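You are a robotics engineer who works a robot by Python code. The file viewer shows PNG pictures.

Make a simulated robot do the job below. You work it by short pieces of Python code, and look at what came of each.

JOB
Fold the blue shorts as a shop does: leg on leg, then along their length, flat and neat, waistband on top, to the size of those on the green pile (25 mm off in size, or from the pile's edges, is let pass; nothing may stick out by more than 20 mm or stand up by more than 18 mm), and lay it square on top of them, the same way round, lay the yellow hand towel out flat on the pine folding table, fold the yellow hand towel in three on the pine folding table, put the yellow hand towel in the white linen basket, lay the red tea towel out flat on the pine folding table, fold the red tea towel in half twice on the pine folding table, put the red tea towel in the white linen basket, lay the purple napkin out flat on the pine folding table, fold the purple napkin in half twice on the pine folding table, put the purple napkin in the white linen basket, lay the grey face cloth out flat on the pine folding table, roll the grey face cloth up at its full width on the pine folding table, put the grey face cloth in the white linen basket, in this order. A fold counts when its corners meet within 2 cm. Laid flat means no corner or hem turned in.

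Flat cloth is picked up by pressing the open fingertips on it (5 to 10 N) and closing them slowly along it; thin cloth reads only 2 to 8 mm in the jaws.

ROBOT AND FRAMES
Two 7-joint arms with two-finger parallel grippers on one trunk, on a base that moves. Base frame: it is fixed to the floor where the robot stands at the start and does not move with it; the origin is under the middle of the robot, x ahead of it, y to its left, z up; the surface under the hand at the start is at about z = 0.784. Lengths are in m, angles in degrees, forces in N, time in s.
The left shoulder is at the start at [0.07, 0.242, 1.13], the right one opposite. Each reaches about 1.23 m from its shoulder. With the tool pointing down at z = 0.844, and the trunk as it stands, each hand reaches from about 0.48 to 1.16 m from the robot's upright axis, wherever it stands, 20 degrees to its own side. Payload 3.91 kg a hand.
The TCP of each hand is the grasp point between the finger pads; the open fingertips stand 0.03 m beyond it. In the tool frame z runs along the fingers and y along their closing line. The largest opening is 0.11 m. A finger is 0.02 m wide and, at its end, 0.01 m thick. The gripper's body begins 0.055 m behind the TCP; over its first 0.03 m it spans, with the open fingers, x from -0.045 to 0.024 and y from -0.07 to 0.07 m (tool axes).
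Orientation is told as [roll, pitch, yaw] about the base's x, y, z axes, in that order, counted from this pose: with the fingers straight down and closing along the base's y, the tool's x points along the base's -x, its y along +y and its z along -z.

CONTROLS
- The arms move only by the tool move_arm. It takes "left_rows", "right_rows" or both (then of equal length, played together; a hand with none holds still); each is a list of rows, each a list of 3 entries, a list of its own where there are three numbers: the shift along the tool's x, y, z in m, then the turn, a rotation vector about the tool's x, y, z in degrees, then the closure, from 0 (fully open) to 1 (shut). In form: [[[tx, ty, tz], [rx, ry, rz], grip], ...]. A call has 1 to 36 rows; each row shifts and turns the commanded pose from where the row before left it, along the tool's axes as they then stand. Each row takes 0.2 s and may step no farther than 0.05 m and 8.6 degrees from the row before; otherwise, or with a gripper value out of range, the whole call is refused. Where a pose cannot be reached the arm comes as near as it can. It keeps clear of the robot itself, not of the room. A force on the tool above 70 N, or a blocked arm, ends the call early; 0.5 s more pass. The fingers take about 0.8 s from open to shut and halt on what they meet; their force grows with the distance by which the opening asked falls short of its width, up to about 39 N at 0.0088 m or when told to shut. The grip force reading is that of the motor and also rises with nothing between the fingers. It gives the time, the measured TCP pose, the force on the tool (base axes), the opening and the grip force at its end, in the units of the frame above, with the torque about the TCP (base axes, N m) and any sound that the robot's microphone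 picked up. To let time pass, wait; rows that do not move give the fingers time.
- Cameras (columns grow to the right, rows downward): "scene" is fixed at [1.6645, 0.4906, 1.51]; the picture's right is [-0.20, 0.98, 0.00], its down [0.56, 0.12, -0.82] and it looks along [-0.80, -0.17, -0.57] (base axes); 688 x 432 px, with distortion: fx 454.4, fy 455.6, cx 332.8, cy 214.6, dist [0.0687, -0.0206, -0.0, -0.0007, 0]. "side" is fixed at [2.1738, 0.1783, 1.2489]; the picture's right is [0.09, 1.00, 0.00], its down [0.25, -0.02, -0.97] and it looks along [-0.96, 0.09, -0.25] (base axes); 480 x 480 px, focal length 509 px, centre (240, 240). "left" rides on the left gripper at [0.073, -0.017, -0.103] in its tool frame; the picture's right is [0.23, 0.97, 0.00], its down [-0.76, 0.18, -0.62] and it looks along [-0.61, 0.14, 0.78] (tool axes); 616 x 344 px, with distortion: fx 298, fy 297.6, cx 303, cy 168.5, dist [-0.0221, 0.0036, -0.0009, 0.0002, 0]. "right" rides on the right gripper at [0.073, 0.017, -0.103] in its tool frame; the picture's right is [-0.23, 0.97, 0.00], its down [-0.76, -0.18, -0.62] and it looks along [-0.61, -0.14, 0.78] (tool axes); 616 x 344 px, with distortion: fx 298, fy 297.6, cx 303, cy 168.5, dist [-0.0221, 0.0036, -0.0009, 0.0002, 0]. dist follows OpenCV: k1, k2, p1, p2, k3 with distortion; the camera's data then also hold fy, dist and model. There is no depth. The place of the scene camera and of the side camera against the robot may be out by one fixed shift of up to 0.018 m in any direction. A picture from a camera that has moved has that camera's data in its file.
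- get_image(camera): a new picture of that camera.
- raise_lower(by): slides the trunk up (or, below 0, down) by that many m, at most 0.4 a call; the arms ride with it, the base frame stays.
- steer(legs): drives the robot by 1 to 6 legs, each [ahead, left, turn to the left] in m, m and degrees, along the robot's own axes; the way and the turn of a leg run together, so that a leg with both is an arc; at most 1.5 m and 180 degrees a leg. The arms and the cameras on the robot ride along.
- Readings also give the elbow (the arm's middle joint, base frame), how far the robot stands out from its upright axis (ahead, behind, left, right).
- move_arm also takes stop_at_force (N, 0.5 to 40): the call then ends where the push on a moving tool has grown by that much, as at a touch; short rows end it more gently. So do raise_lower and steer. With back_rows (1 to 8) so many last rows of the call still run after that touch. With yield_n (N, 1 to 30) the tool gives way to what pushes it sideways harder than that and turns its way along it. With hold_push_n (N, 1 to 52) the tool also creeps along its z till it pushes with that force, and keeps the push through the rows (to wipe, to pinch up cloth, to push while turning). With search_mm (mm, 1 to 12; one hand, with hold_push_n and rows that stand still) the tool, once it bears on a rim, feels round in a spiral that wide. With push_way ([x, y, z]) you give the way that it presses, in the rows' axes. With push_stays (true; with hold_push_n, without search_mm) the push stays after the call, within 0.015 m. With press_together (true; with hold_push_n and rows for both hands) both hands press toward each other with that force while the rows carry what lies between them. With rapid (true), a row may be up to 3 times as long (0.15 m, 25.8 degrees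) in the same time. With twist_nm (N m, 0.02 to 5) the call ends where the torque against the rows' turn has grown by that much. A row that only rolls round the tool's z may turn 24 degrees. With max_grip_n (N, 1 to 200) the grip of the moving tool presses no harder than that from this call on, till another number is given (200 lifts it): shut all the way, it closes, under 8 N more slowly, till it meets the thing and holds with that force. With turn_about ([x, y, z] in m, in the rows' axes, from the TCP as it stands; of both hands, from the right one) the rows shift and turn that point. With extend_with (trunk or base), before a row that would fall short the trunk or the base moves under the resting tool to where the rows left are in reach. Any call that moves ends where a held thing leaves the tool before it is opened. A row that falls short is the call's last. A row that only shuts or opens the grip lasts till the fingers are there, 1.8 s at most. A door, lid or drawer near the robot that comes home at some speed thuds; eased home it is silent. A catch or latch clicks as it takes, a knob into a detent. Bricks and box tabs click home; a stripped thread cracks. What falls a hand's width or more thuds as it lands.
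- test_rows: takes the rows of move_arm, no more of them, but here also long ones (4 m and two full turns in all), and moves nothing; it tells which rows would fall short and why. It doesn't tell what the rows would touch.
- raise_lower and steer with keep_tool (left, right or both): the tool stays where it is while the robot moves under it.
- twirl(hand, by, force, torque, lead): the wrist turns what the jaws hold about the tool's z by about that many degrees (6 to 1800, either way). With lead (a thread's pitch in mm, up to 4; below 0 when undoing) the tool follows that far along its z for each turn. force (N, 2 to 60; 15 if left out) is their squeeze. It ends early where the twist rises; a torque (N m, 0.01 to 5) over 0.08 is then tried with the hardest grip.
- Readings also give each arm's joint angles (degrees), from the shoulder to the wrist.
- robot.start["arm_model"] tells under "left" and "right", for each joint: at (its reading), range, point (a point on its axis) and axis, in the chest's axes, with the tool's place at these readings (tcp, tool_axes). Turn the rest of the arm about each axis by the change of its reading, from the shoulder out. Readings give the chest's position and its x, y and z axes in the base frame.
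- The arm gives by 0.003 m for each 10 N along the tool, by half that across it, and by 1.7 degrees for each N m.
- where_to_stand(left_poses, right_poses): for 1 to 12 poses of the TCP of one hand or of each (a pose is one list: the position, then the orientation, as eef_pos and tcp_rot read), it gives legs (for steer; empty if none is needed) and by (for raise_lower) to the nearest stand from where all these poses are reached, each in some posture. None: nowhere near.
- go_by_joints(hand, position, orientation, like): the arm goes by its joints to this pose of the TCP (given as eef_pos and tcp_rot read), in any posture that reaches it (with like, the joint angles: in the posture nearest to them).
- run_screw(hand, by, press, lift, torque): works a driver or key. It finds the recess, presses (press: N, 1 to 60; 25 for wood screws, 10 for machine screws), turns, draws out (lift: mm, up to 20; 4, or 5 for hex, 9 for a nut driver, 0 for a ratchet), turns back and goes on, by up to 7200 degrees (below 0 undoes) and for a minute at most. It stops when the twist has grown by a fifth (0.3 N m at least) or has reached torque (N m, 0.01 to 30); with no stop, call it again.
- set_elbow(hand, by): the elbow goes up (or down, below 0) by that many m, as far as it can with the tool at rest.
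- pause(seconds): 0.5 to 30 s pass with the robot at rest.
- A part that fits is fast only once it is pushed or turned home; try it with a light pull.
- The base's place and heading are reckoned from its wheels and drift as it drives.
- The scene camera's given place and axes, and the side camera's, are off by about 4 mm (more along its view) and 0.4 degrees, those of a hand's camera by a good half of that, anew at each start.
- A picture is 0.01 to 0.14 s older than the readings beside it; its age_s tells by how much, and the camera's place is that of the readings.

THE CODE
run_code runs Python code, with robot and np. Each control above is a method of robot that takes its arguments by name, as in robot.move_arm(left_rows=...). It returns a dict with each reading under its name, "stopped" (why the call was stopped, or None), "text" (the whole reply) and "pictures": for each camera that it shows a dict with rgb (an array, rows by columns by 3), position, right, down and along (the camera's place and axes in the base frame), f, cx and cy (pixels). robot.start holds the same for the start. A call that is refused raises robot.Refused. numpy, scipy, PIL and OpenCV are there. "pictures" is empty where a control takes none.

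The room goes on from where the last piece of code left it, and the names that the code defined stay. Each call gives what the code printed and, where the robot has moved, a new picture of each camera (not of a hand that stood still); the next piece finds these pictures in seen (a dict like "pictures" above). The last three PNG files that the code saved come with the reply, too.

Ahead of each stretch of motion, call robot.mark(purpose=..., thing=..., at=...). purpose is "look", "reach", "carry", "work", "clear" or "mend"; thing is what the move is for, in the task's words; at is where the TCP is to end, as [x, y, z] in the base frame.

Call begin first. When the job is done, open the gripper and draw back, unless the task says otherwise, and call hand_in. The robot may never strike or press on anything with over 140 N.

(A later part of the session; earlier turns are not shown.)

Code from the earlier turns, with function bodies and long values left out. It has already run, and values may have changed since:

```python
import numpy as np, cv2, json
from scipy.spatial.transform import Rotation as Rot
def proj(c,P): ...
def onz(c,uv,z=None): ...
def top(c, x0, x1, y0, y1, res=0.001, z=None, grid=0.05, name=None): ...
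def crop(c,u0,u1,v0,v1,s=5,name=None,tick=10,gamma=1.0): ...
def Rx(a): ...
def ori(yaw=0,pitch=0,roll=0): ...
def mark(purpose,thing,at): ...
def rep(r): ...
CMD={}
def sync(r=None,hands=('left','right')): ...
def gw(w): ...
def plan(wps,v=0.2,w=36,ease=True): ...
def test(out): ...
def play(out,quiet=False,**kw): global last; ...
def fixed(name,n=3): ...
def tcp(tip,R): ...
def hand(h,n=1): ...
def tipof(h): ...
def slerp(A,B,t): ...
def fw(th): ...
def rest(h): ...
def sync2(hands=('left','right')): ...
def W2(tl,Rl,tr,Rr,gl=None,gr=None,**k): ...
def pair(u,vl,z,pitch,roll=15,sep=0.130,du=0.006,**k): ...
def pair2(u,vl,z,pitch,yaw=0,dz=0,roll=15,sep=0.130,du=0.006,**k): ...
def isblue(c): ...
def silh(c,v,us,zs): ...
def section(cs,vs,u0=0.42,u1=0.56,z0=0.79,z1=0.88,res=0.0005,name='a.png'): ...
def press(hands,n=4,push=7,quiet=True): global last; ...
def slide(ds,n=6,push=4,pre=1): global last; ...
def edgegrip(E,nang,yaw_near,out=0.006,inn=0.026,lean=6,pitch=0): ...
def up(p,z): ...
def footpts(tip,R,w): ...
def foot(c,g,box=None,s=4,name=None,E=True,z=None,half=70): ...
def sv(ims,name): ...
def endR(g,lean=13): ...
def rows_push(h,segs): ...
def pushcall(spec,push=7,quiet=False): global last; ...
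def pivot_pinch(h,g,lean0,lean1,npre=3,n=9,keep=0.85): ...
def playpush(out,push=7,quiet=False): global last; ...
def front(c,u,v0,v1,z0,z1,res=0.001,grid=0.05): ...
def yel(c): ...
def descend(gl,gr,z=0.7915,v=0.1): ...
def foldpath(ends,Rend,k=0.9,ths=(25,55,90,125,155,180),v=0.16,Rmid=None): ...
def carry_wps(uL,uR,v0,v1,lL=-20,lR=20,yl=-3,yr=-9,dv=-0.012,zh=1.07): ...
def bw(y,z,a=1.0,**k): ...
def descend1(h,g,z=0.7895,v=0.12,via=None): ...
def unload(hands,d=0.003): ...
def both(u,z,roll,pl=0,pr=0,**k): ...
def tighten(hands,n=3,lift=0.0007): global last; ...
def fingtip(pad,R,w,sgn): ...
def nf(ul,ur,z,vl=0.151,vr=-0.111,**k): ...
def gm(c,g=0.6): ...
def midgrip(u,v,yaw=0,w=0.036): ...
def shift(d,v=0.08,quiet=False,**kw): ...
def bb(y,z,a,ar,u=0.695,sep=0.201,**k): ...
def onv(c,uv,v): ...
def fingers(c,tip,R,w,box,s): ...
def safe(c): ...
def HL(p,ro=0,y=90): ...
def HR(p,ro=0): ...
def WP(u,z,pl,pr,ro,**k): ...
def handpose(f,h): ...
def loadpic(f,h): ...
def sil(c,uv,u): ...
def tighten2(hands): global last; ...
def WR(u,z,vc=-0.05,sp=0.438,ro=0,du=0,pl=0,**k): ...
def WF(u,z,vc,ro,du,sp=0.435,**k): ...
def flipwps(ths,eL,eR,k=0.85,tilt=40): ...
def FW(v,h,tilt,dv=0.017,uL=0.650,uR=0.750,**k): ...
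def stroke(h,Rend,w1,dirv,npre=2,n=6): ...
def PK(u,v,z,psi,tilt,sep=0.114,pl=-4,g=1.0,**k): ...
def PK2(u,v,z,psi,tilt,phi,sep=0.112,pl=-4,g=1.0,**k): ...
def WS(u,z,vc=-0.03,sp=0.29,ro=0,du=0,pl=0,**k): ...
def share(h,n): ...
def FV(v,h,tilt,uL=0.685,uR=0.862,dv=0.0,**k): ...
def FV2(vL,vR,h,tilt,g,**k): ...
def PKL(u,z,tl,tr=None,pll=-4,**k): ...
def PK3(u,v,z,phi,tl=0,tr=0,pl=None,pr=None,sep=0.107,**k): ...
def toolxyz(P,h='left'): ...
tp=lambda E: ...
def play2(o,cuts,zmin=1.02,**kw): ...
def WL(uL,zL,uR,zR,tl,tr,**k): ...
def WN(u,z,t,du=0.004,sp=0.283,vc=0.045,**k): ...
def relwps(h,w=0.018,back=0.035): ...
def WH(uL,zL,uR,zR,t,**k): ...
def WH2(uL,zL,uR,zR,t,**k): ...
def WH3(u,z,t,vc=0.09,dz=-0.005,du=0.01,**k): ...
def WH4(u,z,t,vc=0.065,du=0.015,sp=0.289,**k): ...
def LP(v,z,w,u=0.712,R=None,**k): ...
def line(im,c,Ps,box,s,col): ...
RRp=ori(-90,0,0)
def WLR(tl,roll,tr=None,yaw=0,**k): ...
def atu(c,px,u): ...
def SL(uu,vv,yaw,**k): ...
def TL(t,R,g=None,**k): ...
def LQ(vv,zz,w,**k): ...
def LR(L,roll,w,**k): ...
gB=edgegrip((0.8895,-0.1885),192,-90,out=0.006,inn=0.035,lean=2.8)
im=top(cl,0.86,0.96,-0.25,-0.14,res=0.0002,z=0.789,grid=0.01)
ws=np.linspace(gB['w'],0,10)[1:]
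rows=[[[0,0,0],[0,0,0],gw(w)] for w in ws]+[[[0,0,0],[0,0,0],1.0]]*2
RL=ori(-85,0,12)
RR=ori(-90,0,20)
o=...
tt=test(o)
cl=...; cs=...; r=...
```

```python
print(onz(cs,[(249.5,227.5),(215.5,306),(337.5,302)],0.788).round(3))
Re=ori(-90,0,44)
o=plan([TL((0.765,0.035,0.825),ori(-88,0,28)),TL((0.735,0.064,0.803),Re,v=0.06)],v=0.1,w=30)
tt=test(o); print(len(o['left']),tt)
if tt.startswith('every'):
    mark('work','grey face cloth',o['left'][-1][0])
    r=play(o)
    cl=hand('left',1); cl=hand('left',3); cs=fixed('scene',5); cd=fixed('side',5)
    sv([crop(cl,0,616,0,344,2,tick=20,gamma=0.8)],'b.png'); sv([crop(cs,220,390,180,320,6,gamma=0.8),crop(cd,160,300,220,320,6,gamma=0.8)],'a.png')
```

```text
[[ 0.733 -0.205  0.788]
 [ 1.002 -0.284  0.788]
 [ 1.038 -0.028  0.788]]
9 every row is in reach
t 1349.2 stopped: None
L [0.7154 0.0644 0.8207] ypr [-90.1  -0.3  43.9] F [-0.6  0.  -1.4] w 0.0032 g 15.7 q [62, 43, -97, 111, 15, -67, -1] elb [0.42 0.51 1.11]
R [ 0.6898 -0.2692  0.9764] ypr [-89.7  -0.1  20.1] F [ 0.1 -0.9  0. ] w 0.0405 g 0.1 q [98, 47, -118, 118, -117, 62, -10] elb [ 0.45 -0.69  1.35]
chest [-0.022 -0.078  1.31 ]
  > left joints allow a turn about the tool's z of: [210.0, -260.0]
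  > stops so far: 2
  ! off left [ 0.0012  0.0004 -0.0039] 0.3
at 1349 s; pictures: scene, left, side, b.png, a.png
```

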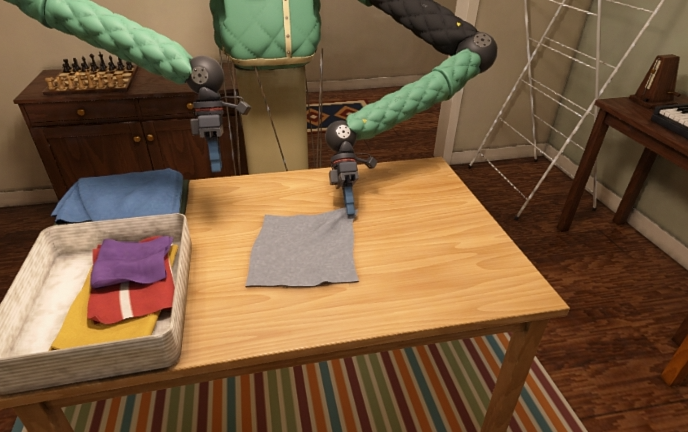

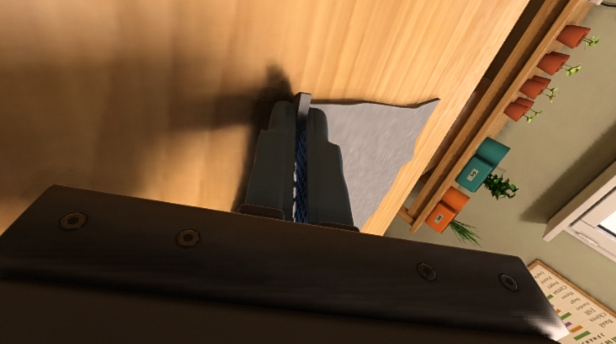

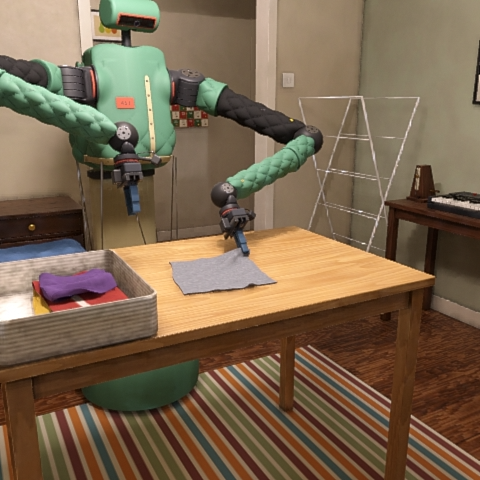

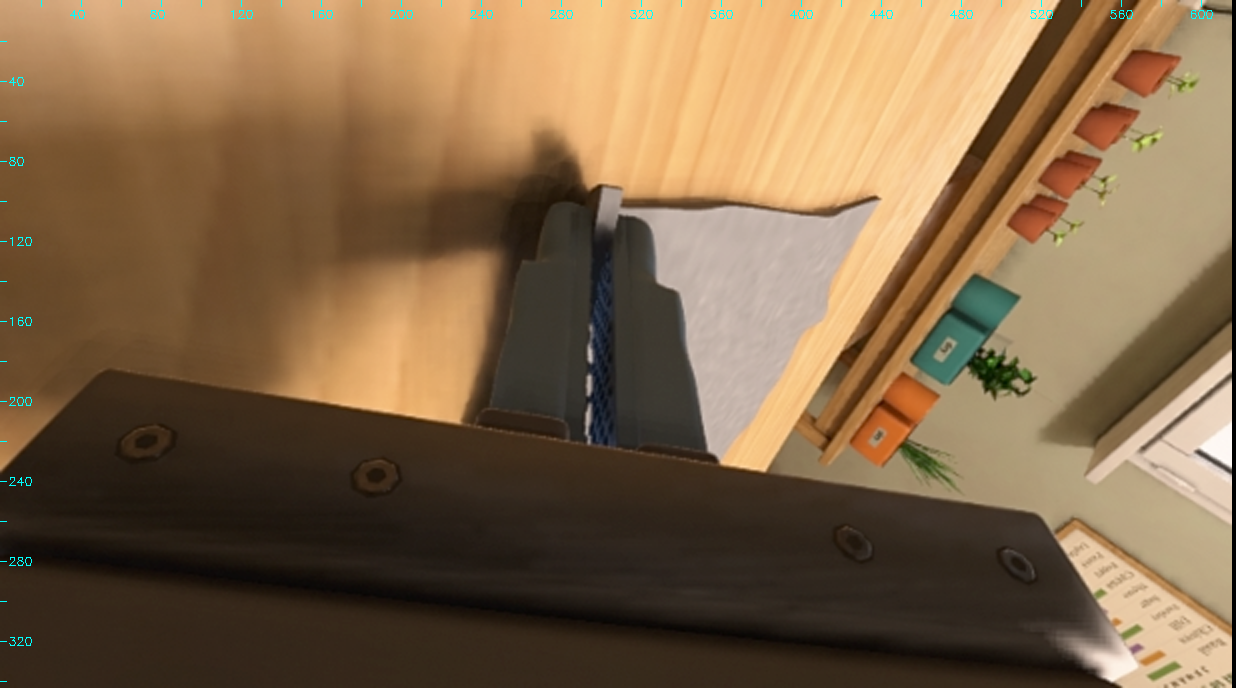

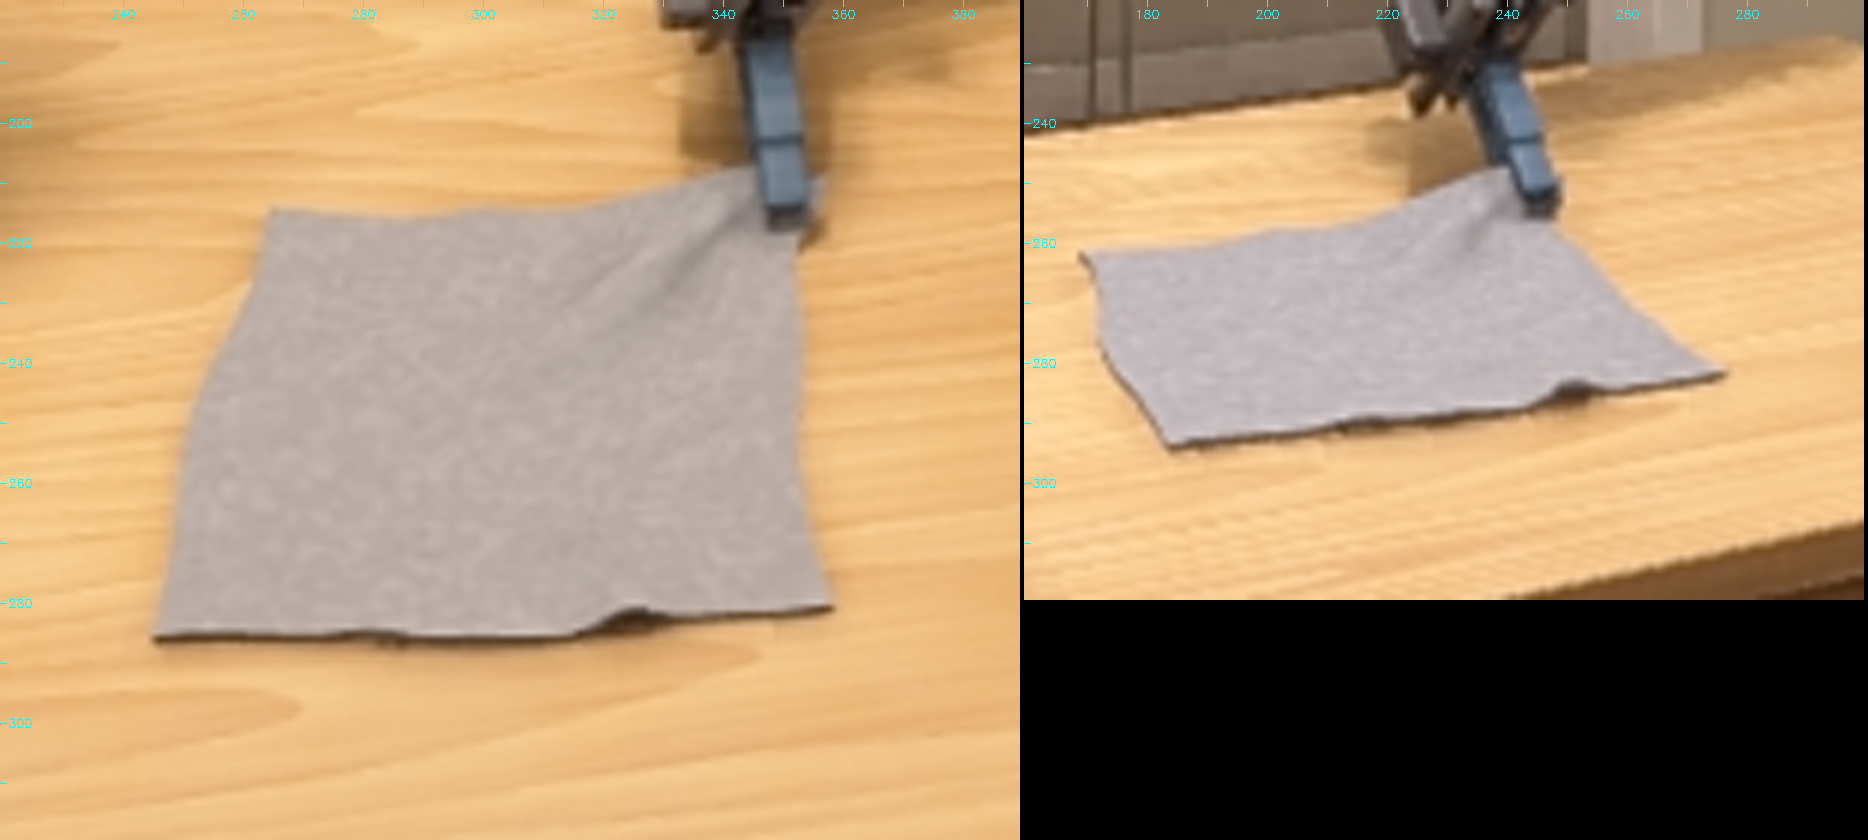

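```python
t1,t2,R=relwps('left',0.018,0.035)
o1=plan([TL(t1,R,gw(0.018),n=3)],v=0.05)
CM=dict(CMD); CMD['left']=list(o1['left'][-1])
o2=plan([TL(t2,R,v=0.06),TL((0.695,0.045,0.86),ori(-90,-5,15),gw(0.042))],v=0.12,w=36)
CMD.update(CM)
tt=test({'left':o1['left']+o2['left']}); print(tt)
if tt.startswith('every'):
    mark('clear','grey face cloth',o2['left'][-1][0])
    r=play({'left':o1['left']+[o1['left'][-1]]},quiet=True,max_grip_n=200); print(r['left_grip_width'],r['stopped'])
    r=play(o2)
    cl=hand('left',1); cl=hand('left',3); cs=fixed('scene',8); cd=fixed('side',8)
    sv([crop(cl,0,616,0,344,2,tick=20,gamma=0.8)],'b.png'); sv([crop(cs,230,380,190,300,7,gamma=0.8),crop(cd,160,290,230,305,7,gamma=0.8)],'a.png')
```

```text
every row is in reach
  ! off left [ 0.0013  0.0009 -0.0051] 0.1
0.0179 None
t 1352.8 stopped: None
L [0.6879 0.0475 0.8851] ypr [-90.3  -4.8  14.9] F [-0.4  0.4  0.5] w 0.0424 g 0.0 q [70, 44, -93, 111, 57, -71, -16] elb [0.44 0.51 1.16]
R [ 0.6899 -0.2691  0.9764] ypr [-89.7  -0.1  20.1] F [0.4 0.1 0.5] w 0.0405 g 0.0 q [98, 47, -118, 118, -117, 63, -10] elb [ 0.45 -0.69  1.35]
chest [-0.022 -0.078  1.311]
  > left joints allow a turn about the tool's z of: [180.0, -250.0]
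  > stops so far: 2
  ! off left [ 0.0007 -0.     -0.0038] 0.4
at 1353 s; pictures: scene, left, side, b.png, a.png
```

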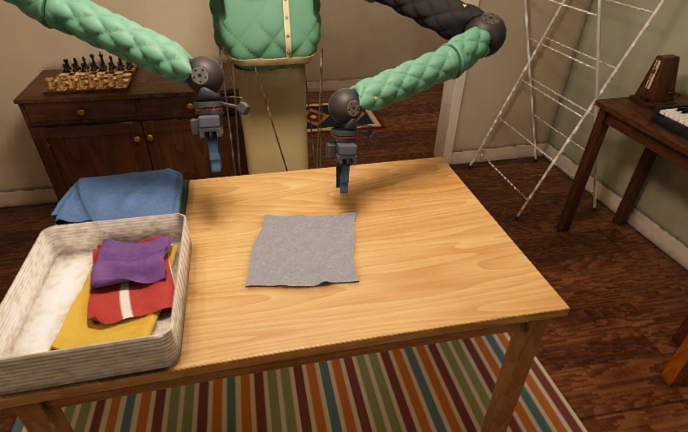

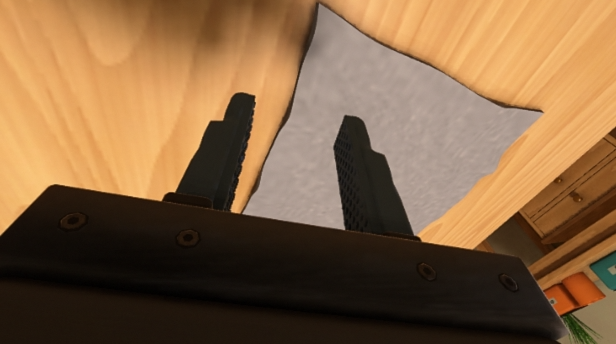

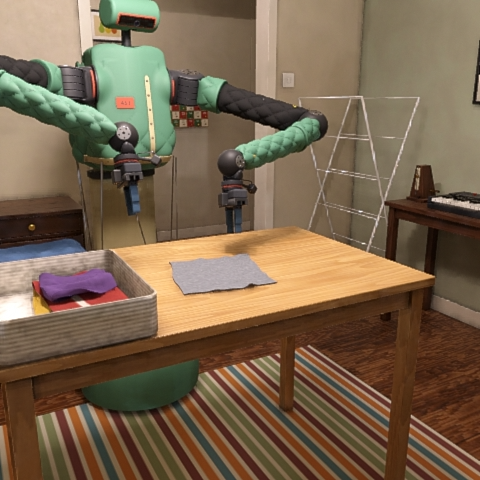

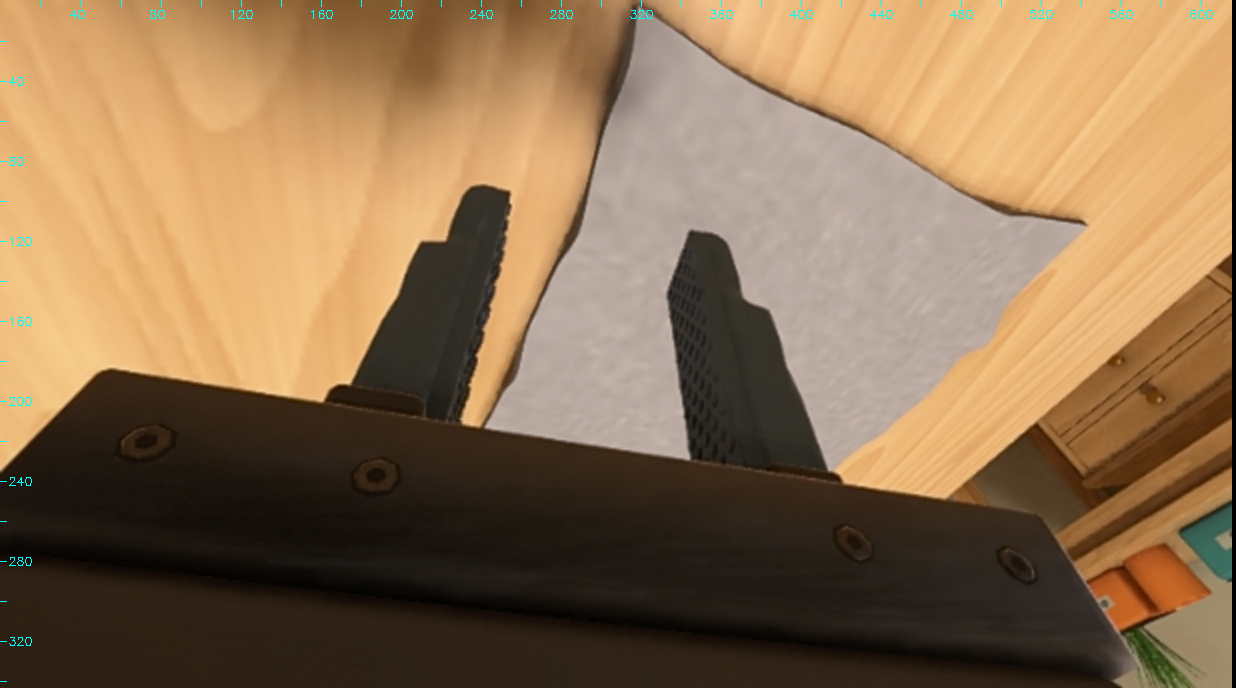

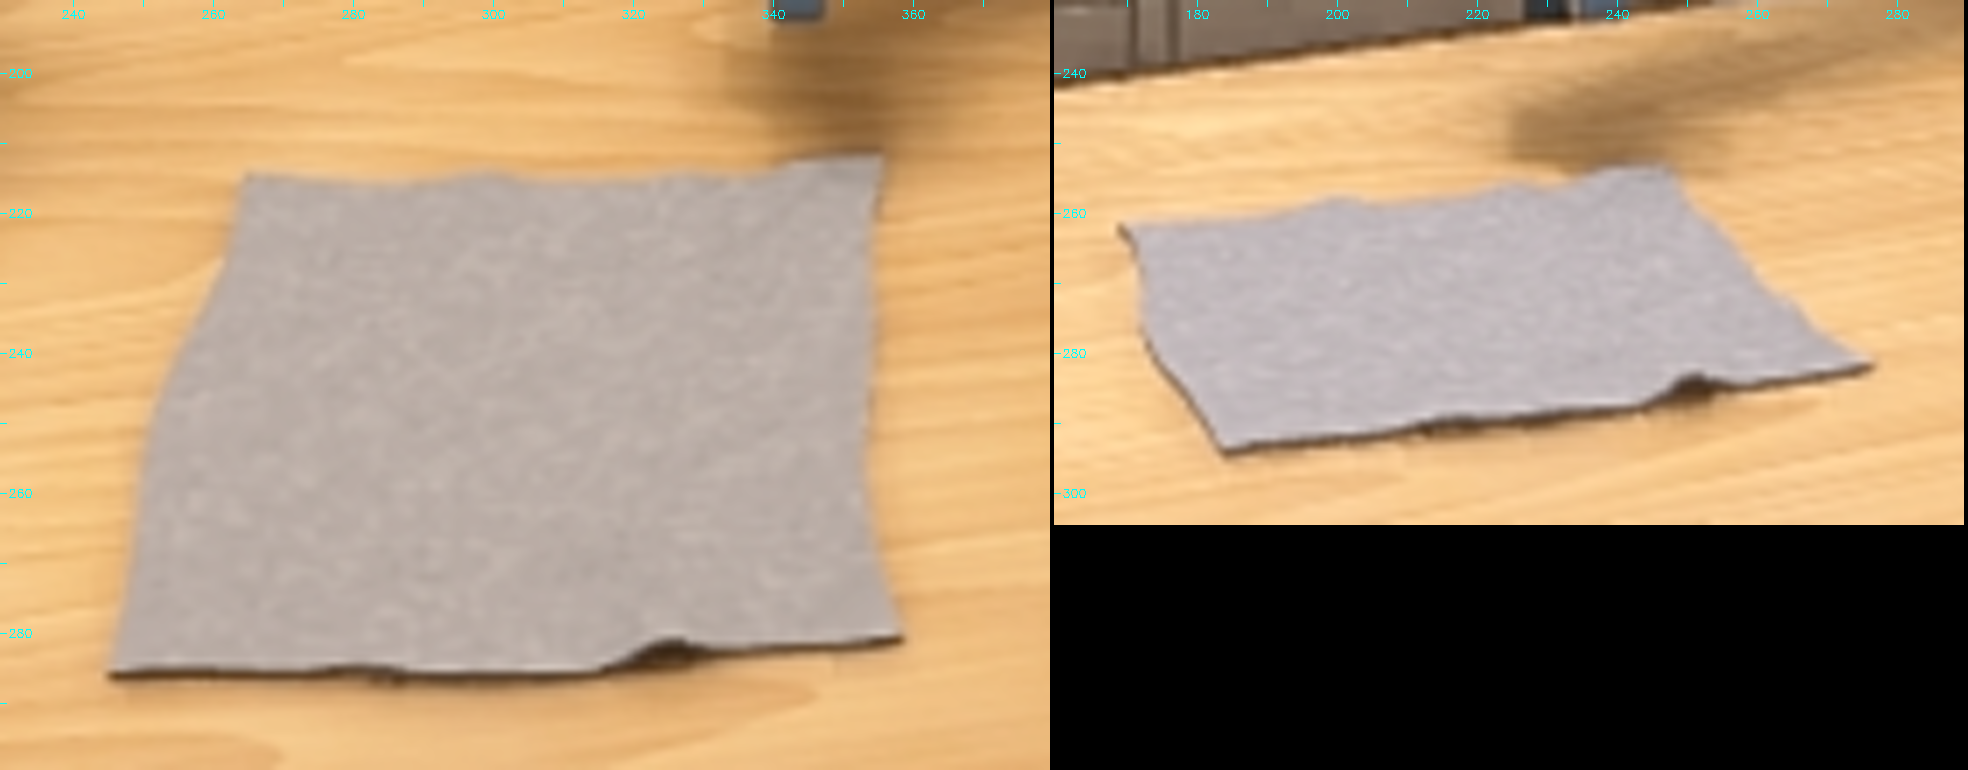

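```python
GC=onz(cs,[(264.3,214),(355.7,211.5),(358.5,280.3),(245,285.8)],0.788); print(GC.round(4))
print([round(float(np.linalg.norm(GC[i]-GC[(i+1)%4])),3) for i in range(4)])
print('near hem by left cam',onz(cl,[(318,3),(312,35),(299,70),(291,110),(278,133),(263,165),(256,190),(242,212)],0.786).round(3))
print('near hem scene',onz(cs,[(275,215),(288,215.5),(300,214),(310,215.3),(330,214.3),(340,214)],0.788).round(3))
im=top(cs,0.64,1.02,-0.26,0.12,res=0.0005,z=0.788,grid=0.02); sv([im],'a.png')
```

```text
[[ 0.6775 -0.1637  0.788 ]
 [ 0.7101  0.0862  0.788 ]
 [ 0.9801  0.0321  0.788 ]
 [ 0.9518 -0.2218  0.788 ]]
[0.252, 0.275, 0.255, 0.28]
near hem by left cam [[ 0.716  0.083  0.786]
 [ 0.718  0.064  0.786]
 [ 0.715  0.039  0.786]
 [ 0.717  0.005  0.786]
 [ 0.711 -0.018  0.786]
 [ 0.704 -0.055  0.786]
 [ 0.703 -0.09   0.786]
 [ 0.693 -0.125  0.786]]
near hem scene [[ 0.688 -0.135  0.788]
 [ 0.696 -0.101  0.788]
 [ 0.695 -0.067  0.788]
 [ 0.706 -0.041  0.788]
 [ 0.711  0.014  0.788]
 [ 0.714  0.041  0.788]]
at 1353 s; pictures: a.png
```

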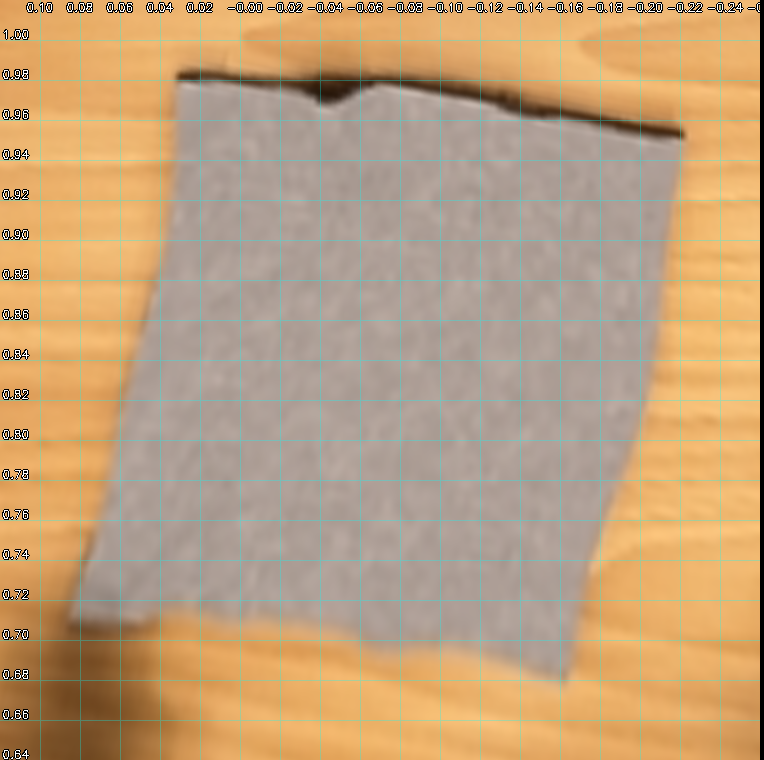

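```python
am=robot.start['arm_model']
for h in ('left','right'):
    js=am[h]['joints'] if 'joints' in am[h] else am[h]
    try: print(h,[j['range'] for j in js])
    except Exception as e: print(h,type(js),list(js)[:10] if hasattr(js,'__iter__') else js)
PH=-11.0
aa=np.array([np.cos(np.radians(PH)),np.sin(np.radians(PH)),0]); bb=np.array([-aa[1],aa[0],0]); OO=np.array([0.705,-0.04,0])
def loc(P): P=np.asarray(P); return np.stack([(P-OO)@aa,(P-OO)@bb,P[...,2]],-1)
def glo(a,b,z): return OO+aa*a+bb*b+[0,0,z]
def RH(h,t,pit=5):
    R=ori(-90+PH,-pit if h=='left' else pit,0)
    return Rot.from_rotvec(bb*np.radians(-t)).as_matrix()@R
print(RH('left',30)[:,2].round(3),RH('right',30)[:,2].round(3))
def WG(a,z,t,w=None,sp=0.16,aL=0,aR=0,**k):
    g=None if w is None else gw(w)
    return W2(glo(a+aL,sp/2,z),RH('left',t),glo(a+aR,-sp/2,z),RH('right',t),g,g,**k)
for nm,w in [('away',[WG(0.0,0.86,0),WG(0.0,0.80,0),WG(0.04,0.815,-30),WG(0.05,0.812,-45),WG(0.055,0.812,-55)]),
             ('toward',[WG(0.2,0.88,0),WG(0.26,0.80,-3),WG(0.22,0.815,30),WG(0.2,0.812,58)]),
             ('toward2',[WG(0.15,0.88,0),WG(0.15,0.80,-20),WG(0.14,0.80,-35),WG(0.1,0.812,50)])]:
    o=plan(w); print(nm,len(o['left']),test(o)[:900])
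print(loc(GC).round(3))
```

```text
left <class 'dict'> ['at', 'range', 'point', 'axis', 'slides', 'tcp', 'tool_axes']
right <class 'dict'> ['at', 'range', 'point', 'axis', 'slides', 'tcp', 'tool_axes']
[ 0.472 -0.181 -0.863] [ 0.506 -0.009 -0.863]
away 16 every row is in reach
toward 19 every row is in reach
toward2 26 every row is in reach
[[-0.003 -0.127  0.788]
 [-0.019  0.125  0.788]
 [ 0.256  0.123  0.788]
 [ 0.277 -0.131  0.788]]
at 1353 s; pictures: scene, side
```

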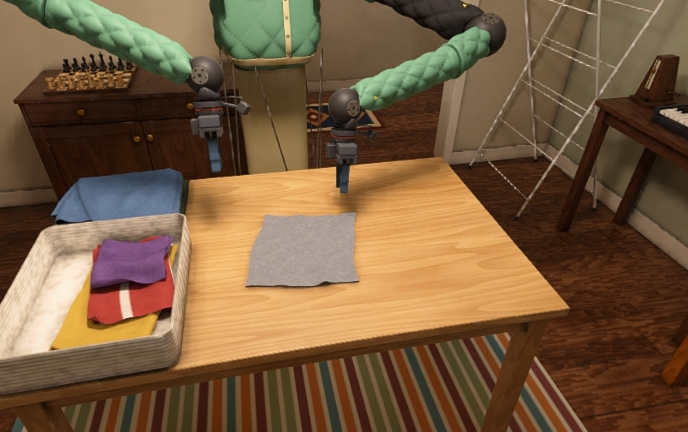

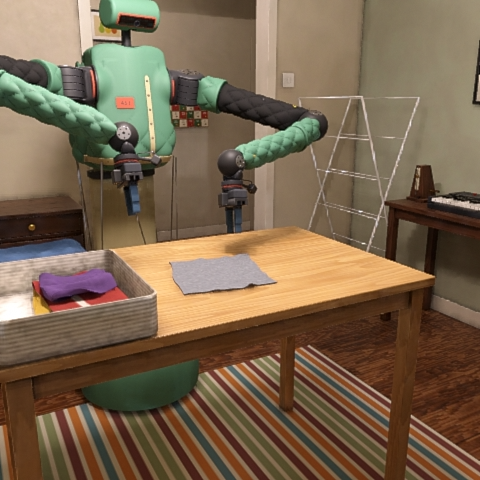

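```python
print(am['left']['range']); print(am['right']['range'])
for t in (-60,-66,-72):
    o=plan([WG(0.0,0.86,0),WG(0.0,0.80,0),WG(0.04,0.815,-30),WG(0.05,0.825,t)]); print(t,test(o)[:400])
for a in (0.08,0.12):
    o=plan([WG(0.0,0.86,0),WG(a,0.81,0),WG(a,0.81,-50)]); print(a,test(o)[:400])
```

```text
[[-66.0, 170.0], [-23.0, 147.0], [-147.0, 147.0], [2.0, 144.0], [-164.0, 164.0], [-115.0, 115.0], [-172.0, 172.0]]
[[-66.0, 170.0], [-23.0, 147.0], [-147.0, 147.0], [2.0, 144.0], [-164.0, 164.0], [-115.0, 115.0], [-172.0, 172.0]]
-60 every row is in reach
-66 every row is in reach
-72 left hand would fall short: row 18, 19 (row 18: joint 3, 6 at its end (1 is at the shoulder); short by 0.004 m and 4.0 degrees; no clear posture reaches the last pose from here; it does with the base 0.1 m ahead and 0.0 to the left; it does with the tool turned by [8.0, -29.0, 1.0] degrees about the base axes; with extend_with the robot looks for a place from which the rows are in reach)
0.08 every row is in reach
0.12 every row is in reach
at 1353 s; pictures: scene, side
```

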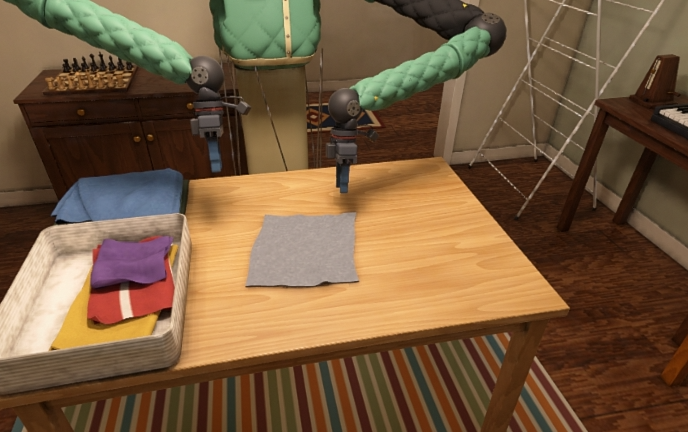

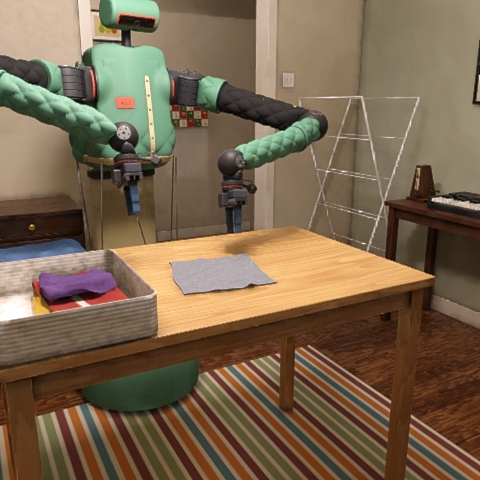

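```python
o=plan([WG(0.012,0.835,2.8,0.040,aL=-0.004,aR=0.004)],v=0.14,w=30)
tt=test(o); print(len(o['left']),tt)
if tt.startswith('every'):
    r=robot.pause(seconds=0.8)
    mark('reach','grey face cloth',tcp(glo(0.012,0.08,0.787),RH('left',0)))
    r=play(o)
    cl=hand('left',1); cl=hand('left',3); cr=hand('right',3); cs=fixed('scene',3); cd=fixed('side',3)
def topL(c,a0,a1,b0,b1,z=0.786,res=0.0003,grid=0.01):
    A=np.arange(a1,a0,-res); B=np.arange(b1,b0,-res); Bm,Am=np.meshgrid(B,A)
    P=OO+Am[...,None]*aa+Bm[...,None]*bb+[0,0,z]
    uv=np.nan_to_num(proj(c,P).astype(np.float32),nan=-10)
    im=cv2.remap(np.ascontiguousarray(c['rgb']),uv[...,0],uv[...,1],cv2.INTER_CUBIC); ov=im.copy()
    xs=np.arange(np.ceil(a0/grid)*grid,a1,grid); ys=np.arange(np.ceil(b0/grid)*grid,b1,grid)
    for x in xs: q=int(round((a1-x)/res)); cv2.line(ov,(0,q),(im.shape[1],q),(0,255,255),1)
    for y in ys: q=int(round((b1-y)/res)); cv2.line(ov,(q,0),(q,im.shape[0]),(0,255,255),1)
    im=cv2.addWeighted(ov,0.25,im,0.75,0)
    for x in xs: q=int(round((a1-x)/res)); cv2.putText(im,'%d'%round(x*100),(2,q+4),0,0.4,(255,255,255),1)
    for y in ys: q=int(round((b1-y)/res)); cv2.putText(im,'%d'%round(y*100),(q-8,11),0,0.4,(255,255,255),1)
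    return im
sv([topL(cl,-0.04,0.07,0.02,0.14),topL(cr,-0.04,0.07,-0.15,-0.03)],'a.png')
for h in ('left','right'):
    p,R=rest(h); print(h,loc(p+0.03*R[:,2]).round(4),loc(tipof(h)).round(4))
```

```text
8 every row is in reach
t 1356.0 stopped: None
L [0.7307 0.0406 0.8601] ypr [-101.3   -5.2    2.6] F [-0.1  0.3 -1.2] w 0.0401 g 0.0 q [72, 38, -94, 99, 74, -72, -39] elb [0.47 0.48 1.17]
R [ 0.7031 -0.1209  0.8631] ypr [-100.6    5.2    3. ] F [ 0.1 -0.   0.4] w 0.0405 g 0.0 q [87, 30, -114, 102, -102, 60, -4] elb [ 0.54 -0.56  1.26]
chest [-0.021 -0.077  1.309]
  > left joints allow a turn about the tool's z of: [130.0, -240.0]
  > right joints allow a turn about the tool's z of: [180.0, -170.0]
  > stops so far: 2
  ! off left [ 0.0036  0.0008 -0.0048] 0.3
  ! off right [-0.0004  0.0029 -0.0018] 0.3
left [0.0093 0.0816 0.8294] [0.008 0.08  0.835]
right [ 0.0153 -0.0767  0.8329] [ 0.016 -0.08   0.835]
at 1356 s; pictures: scene, right, left, side, a.png
```

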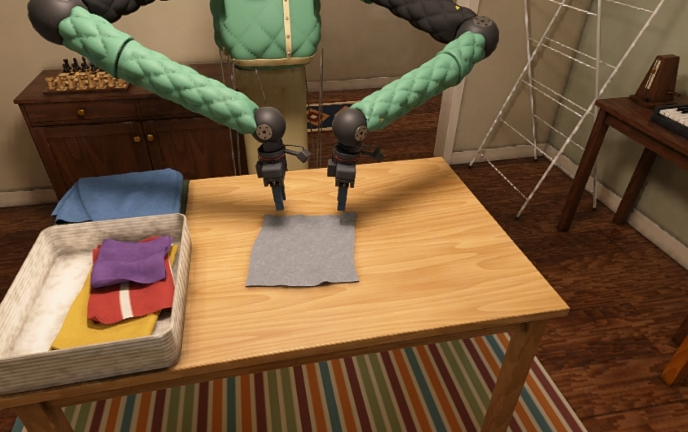

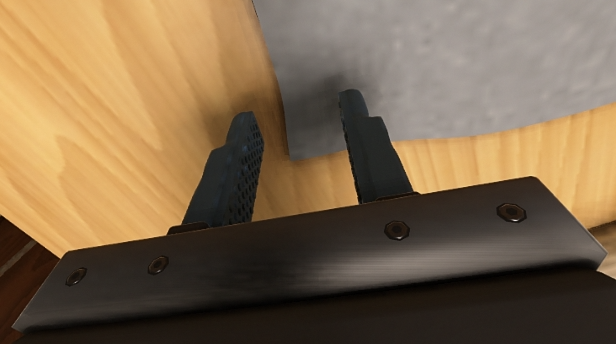

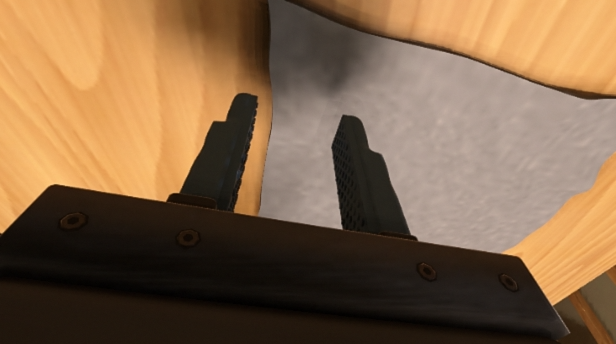

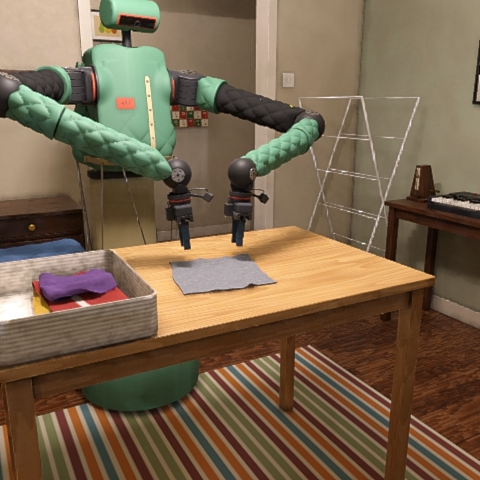

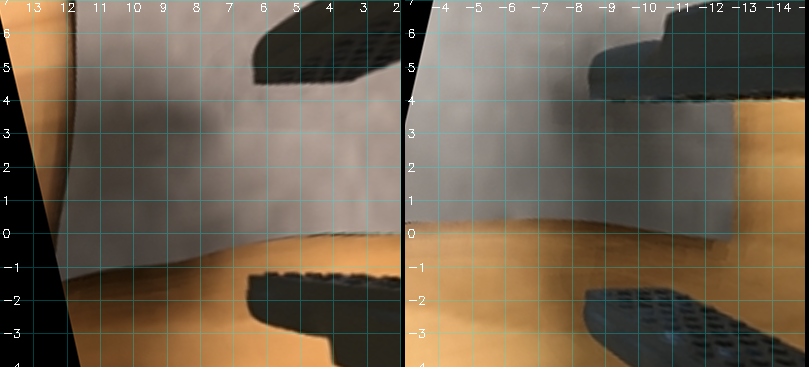

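```python
SP=0.14; PIT=4
def WG(a,z,t,w=None,sp=None,aL=0,aR=0,wR=None,bc=-0.003,**k):
    sp=sp or SP
    g=None if w is None else gw(w); gr=g if wR is None else gw(wR)
    return W2(glo(a+aL-0.001,bc+sp/2-0.001,z+0.004),RH('left',t,PIT),glo(a+aR+0.0005,bc-sp/2-0.002,z+0.0015),RH('right',t,PIT),g,gr,**k)
o=plan([WG(0.013,0.805,3.2,0.042,wR=0.037,aL=-0.003,aR=0.0035),WG(0.013,0.791,3.2,aL=-0.003,aR=0.0035,v=0.04)],v=0.08)
r=play(o,quiet=True)
press(['left','right'],n=5,push=7); print(share('left',-aa),share('right',-aa))
cl=hand('left',3); cr=hand('right',3)
sv([crop(cl,180,420,20,220,3,gamma=0.7),crop(cr,180,420,20,220,3,gamma=0.7)],'a.png')
for h in ('left','right'): print(loc(tipof(h)).round(4))
```

```text
! off left [ 0.0024 -0.0003 -0.0067] 0.6
[('left', array([0.7297, 0.0226, 0.7861]), array([-1.6,  0.3,  7.5])), ('right', array([ 0.7085, -0.1145,  0.7861]), array([-1.3, -1.2,  6.7]))]
-0.016459881303298843 -0.011222535628358413
[0.0123 0.0662 0.7861]
[ 0.0177 -0.0725  0.7861]
at 1359 s; pictures: scene, right, left, side, a.png
```

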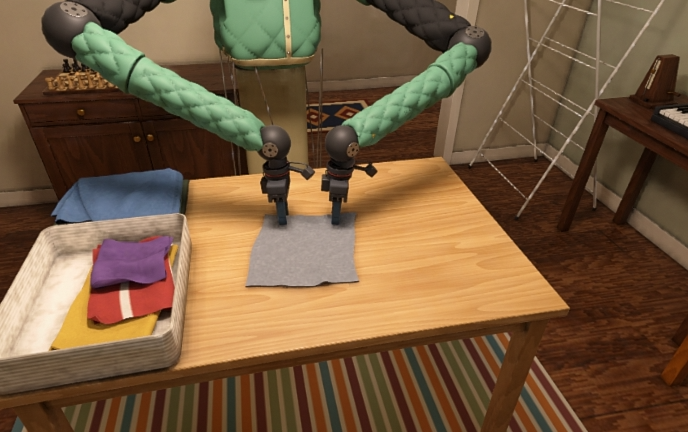

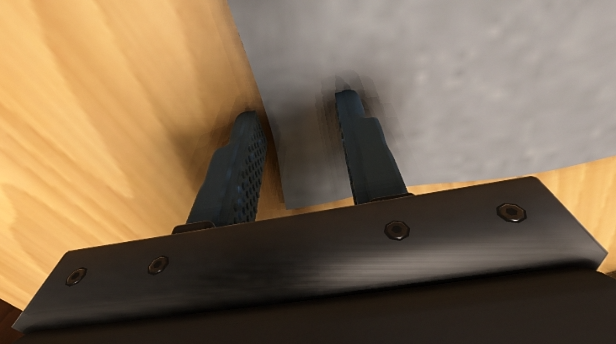

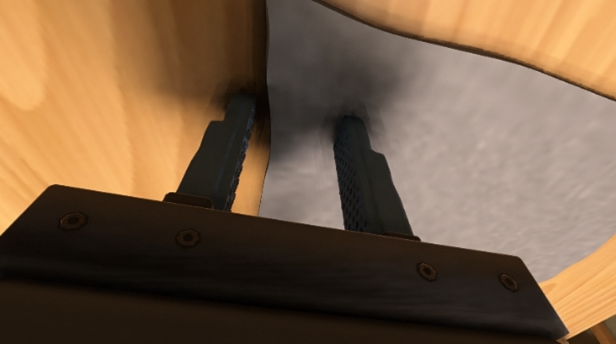

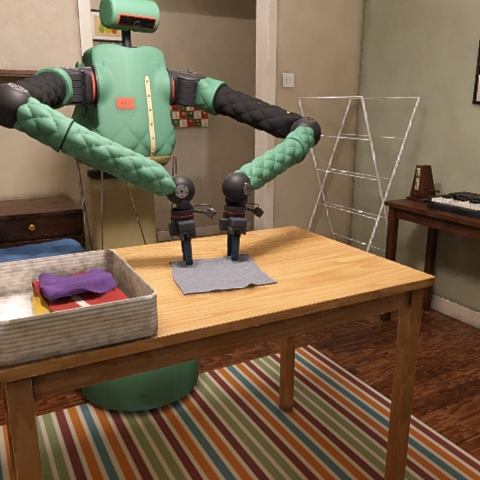

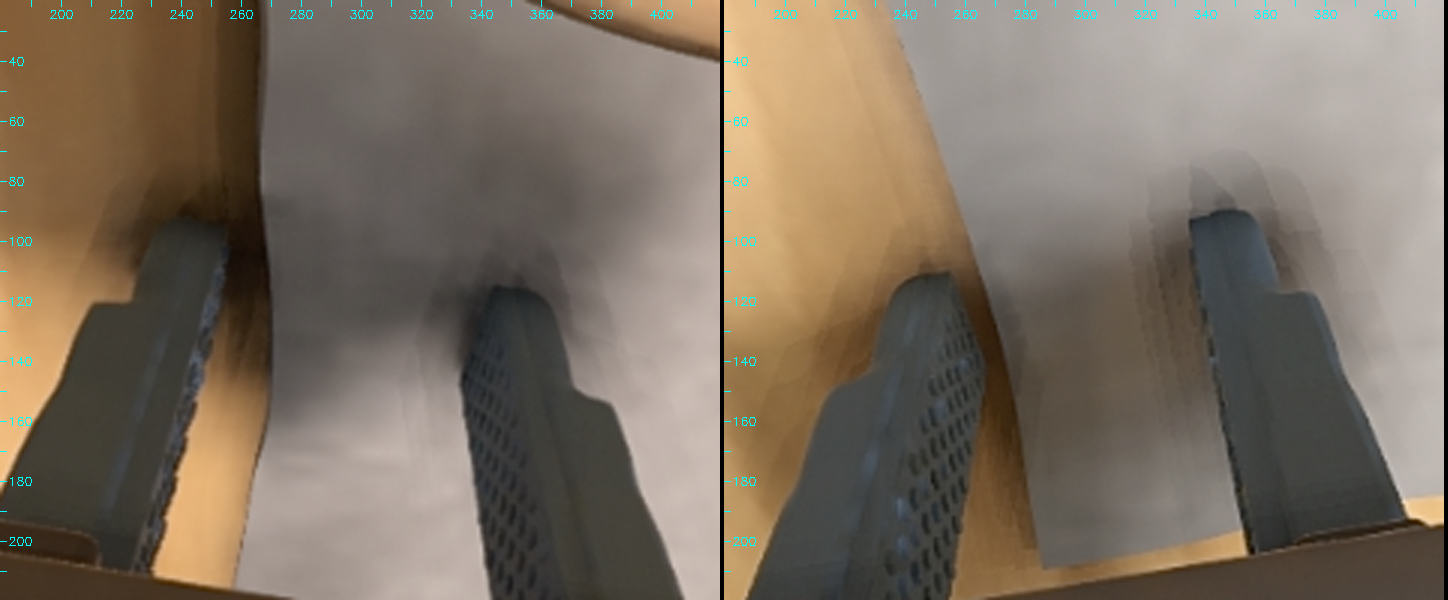

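```python
rl=[[[0,0,0],[0,0,0],gw(w)] for w in np.linspace(0.042,0,7)[1:]]+[[[0,0,0],[0,0,0],1.0]]
rr=[[[0,0,0],[0,0,0],gw(w)] for w in np.linspace(0.037,0,7)[1:]]+[[[0,0,0],[0,0,0],1.0]]
r=robot.move_arm(left_rows=rl,right_rows=rr,hold_push_n=7); last=r; CMD['left'][2]=1.0; CMD['right'][2]=1.0; sync(r,['left','right']); rep(r)
cl=hand('left',1); cl=hand('left',3); cr=hand('right',3); cs=fixed('scene',5)
sv([crop(cl,180,420,0,220,3,gamma=0.7),crop(cr,180,420,0,220,3,gamma=0.7)],'a.png'); sv([crop(cs,230,380,190,300,7,gamma=0.8)],'b.png')
```

```text
t 1362.9 stopped: None
L [0.729  0.0244 0.8168] ypr [-101.4   -4.1    3.2] F [ 1.3 -1.1  6.6] w 0.0044 g 38.7 q [69, 36, -95, 96, 71, -70, -38] elb [0.48 0.45 1.14]
R [ 0.7074 -0.1157  0.8165] ypr [-100.6    4.4    3.7] F [1.7 0.8 7.4] w 0.0046 g 17.6 q [83, 28, -115, 98, -105, 58, -3] elb [ 0.54 -0.54  1.23]
chest [-0.021 -0.077  1.309]
  > left joints allow a turn about the tool's z of: [140.0, -260.0]
  > right joints allow a turn about the tool's z of: [180.0, -170.0]
  > stops so far: 2
at 1363 s; pictures: scene, right, left, side, a.png, b.png
```

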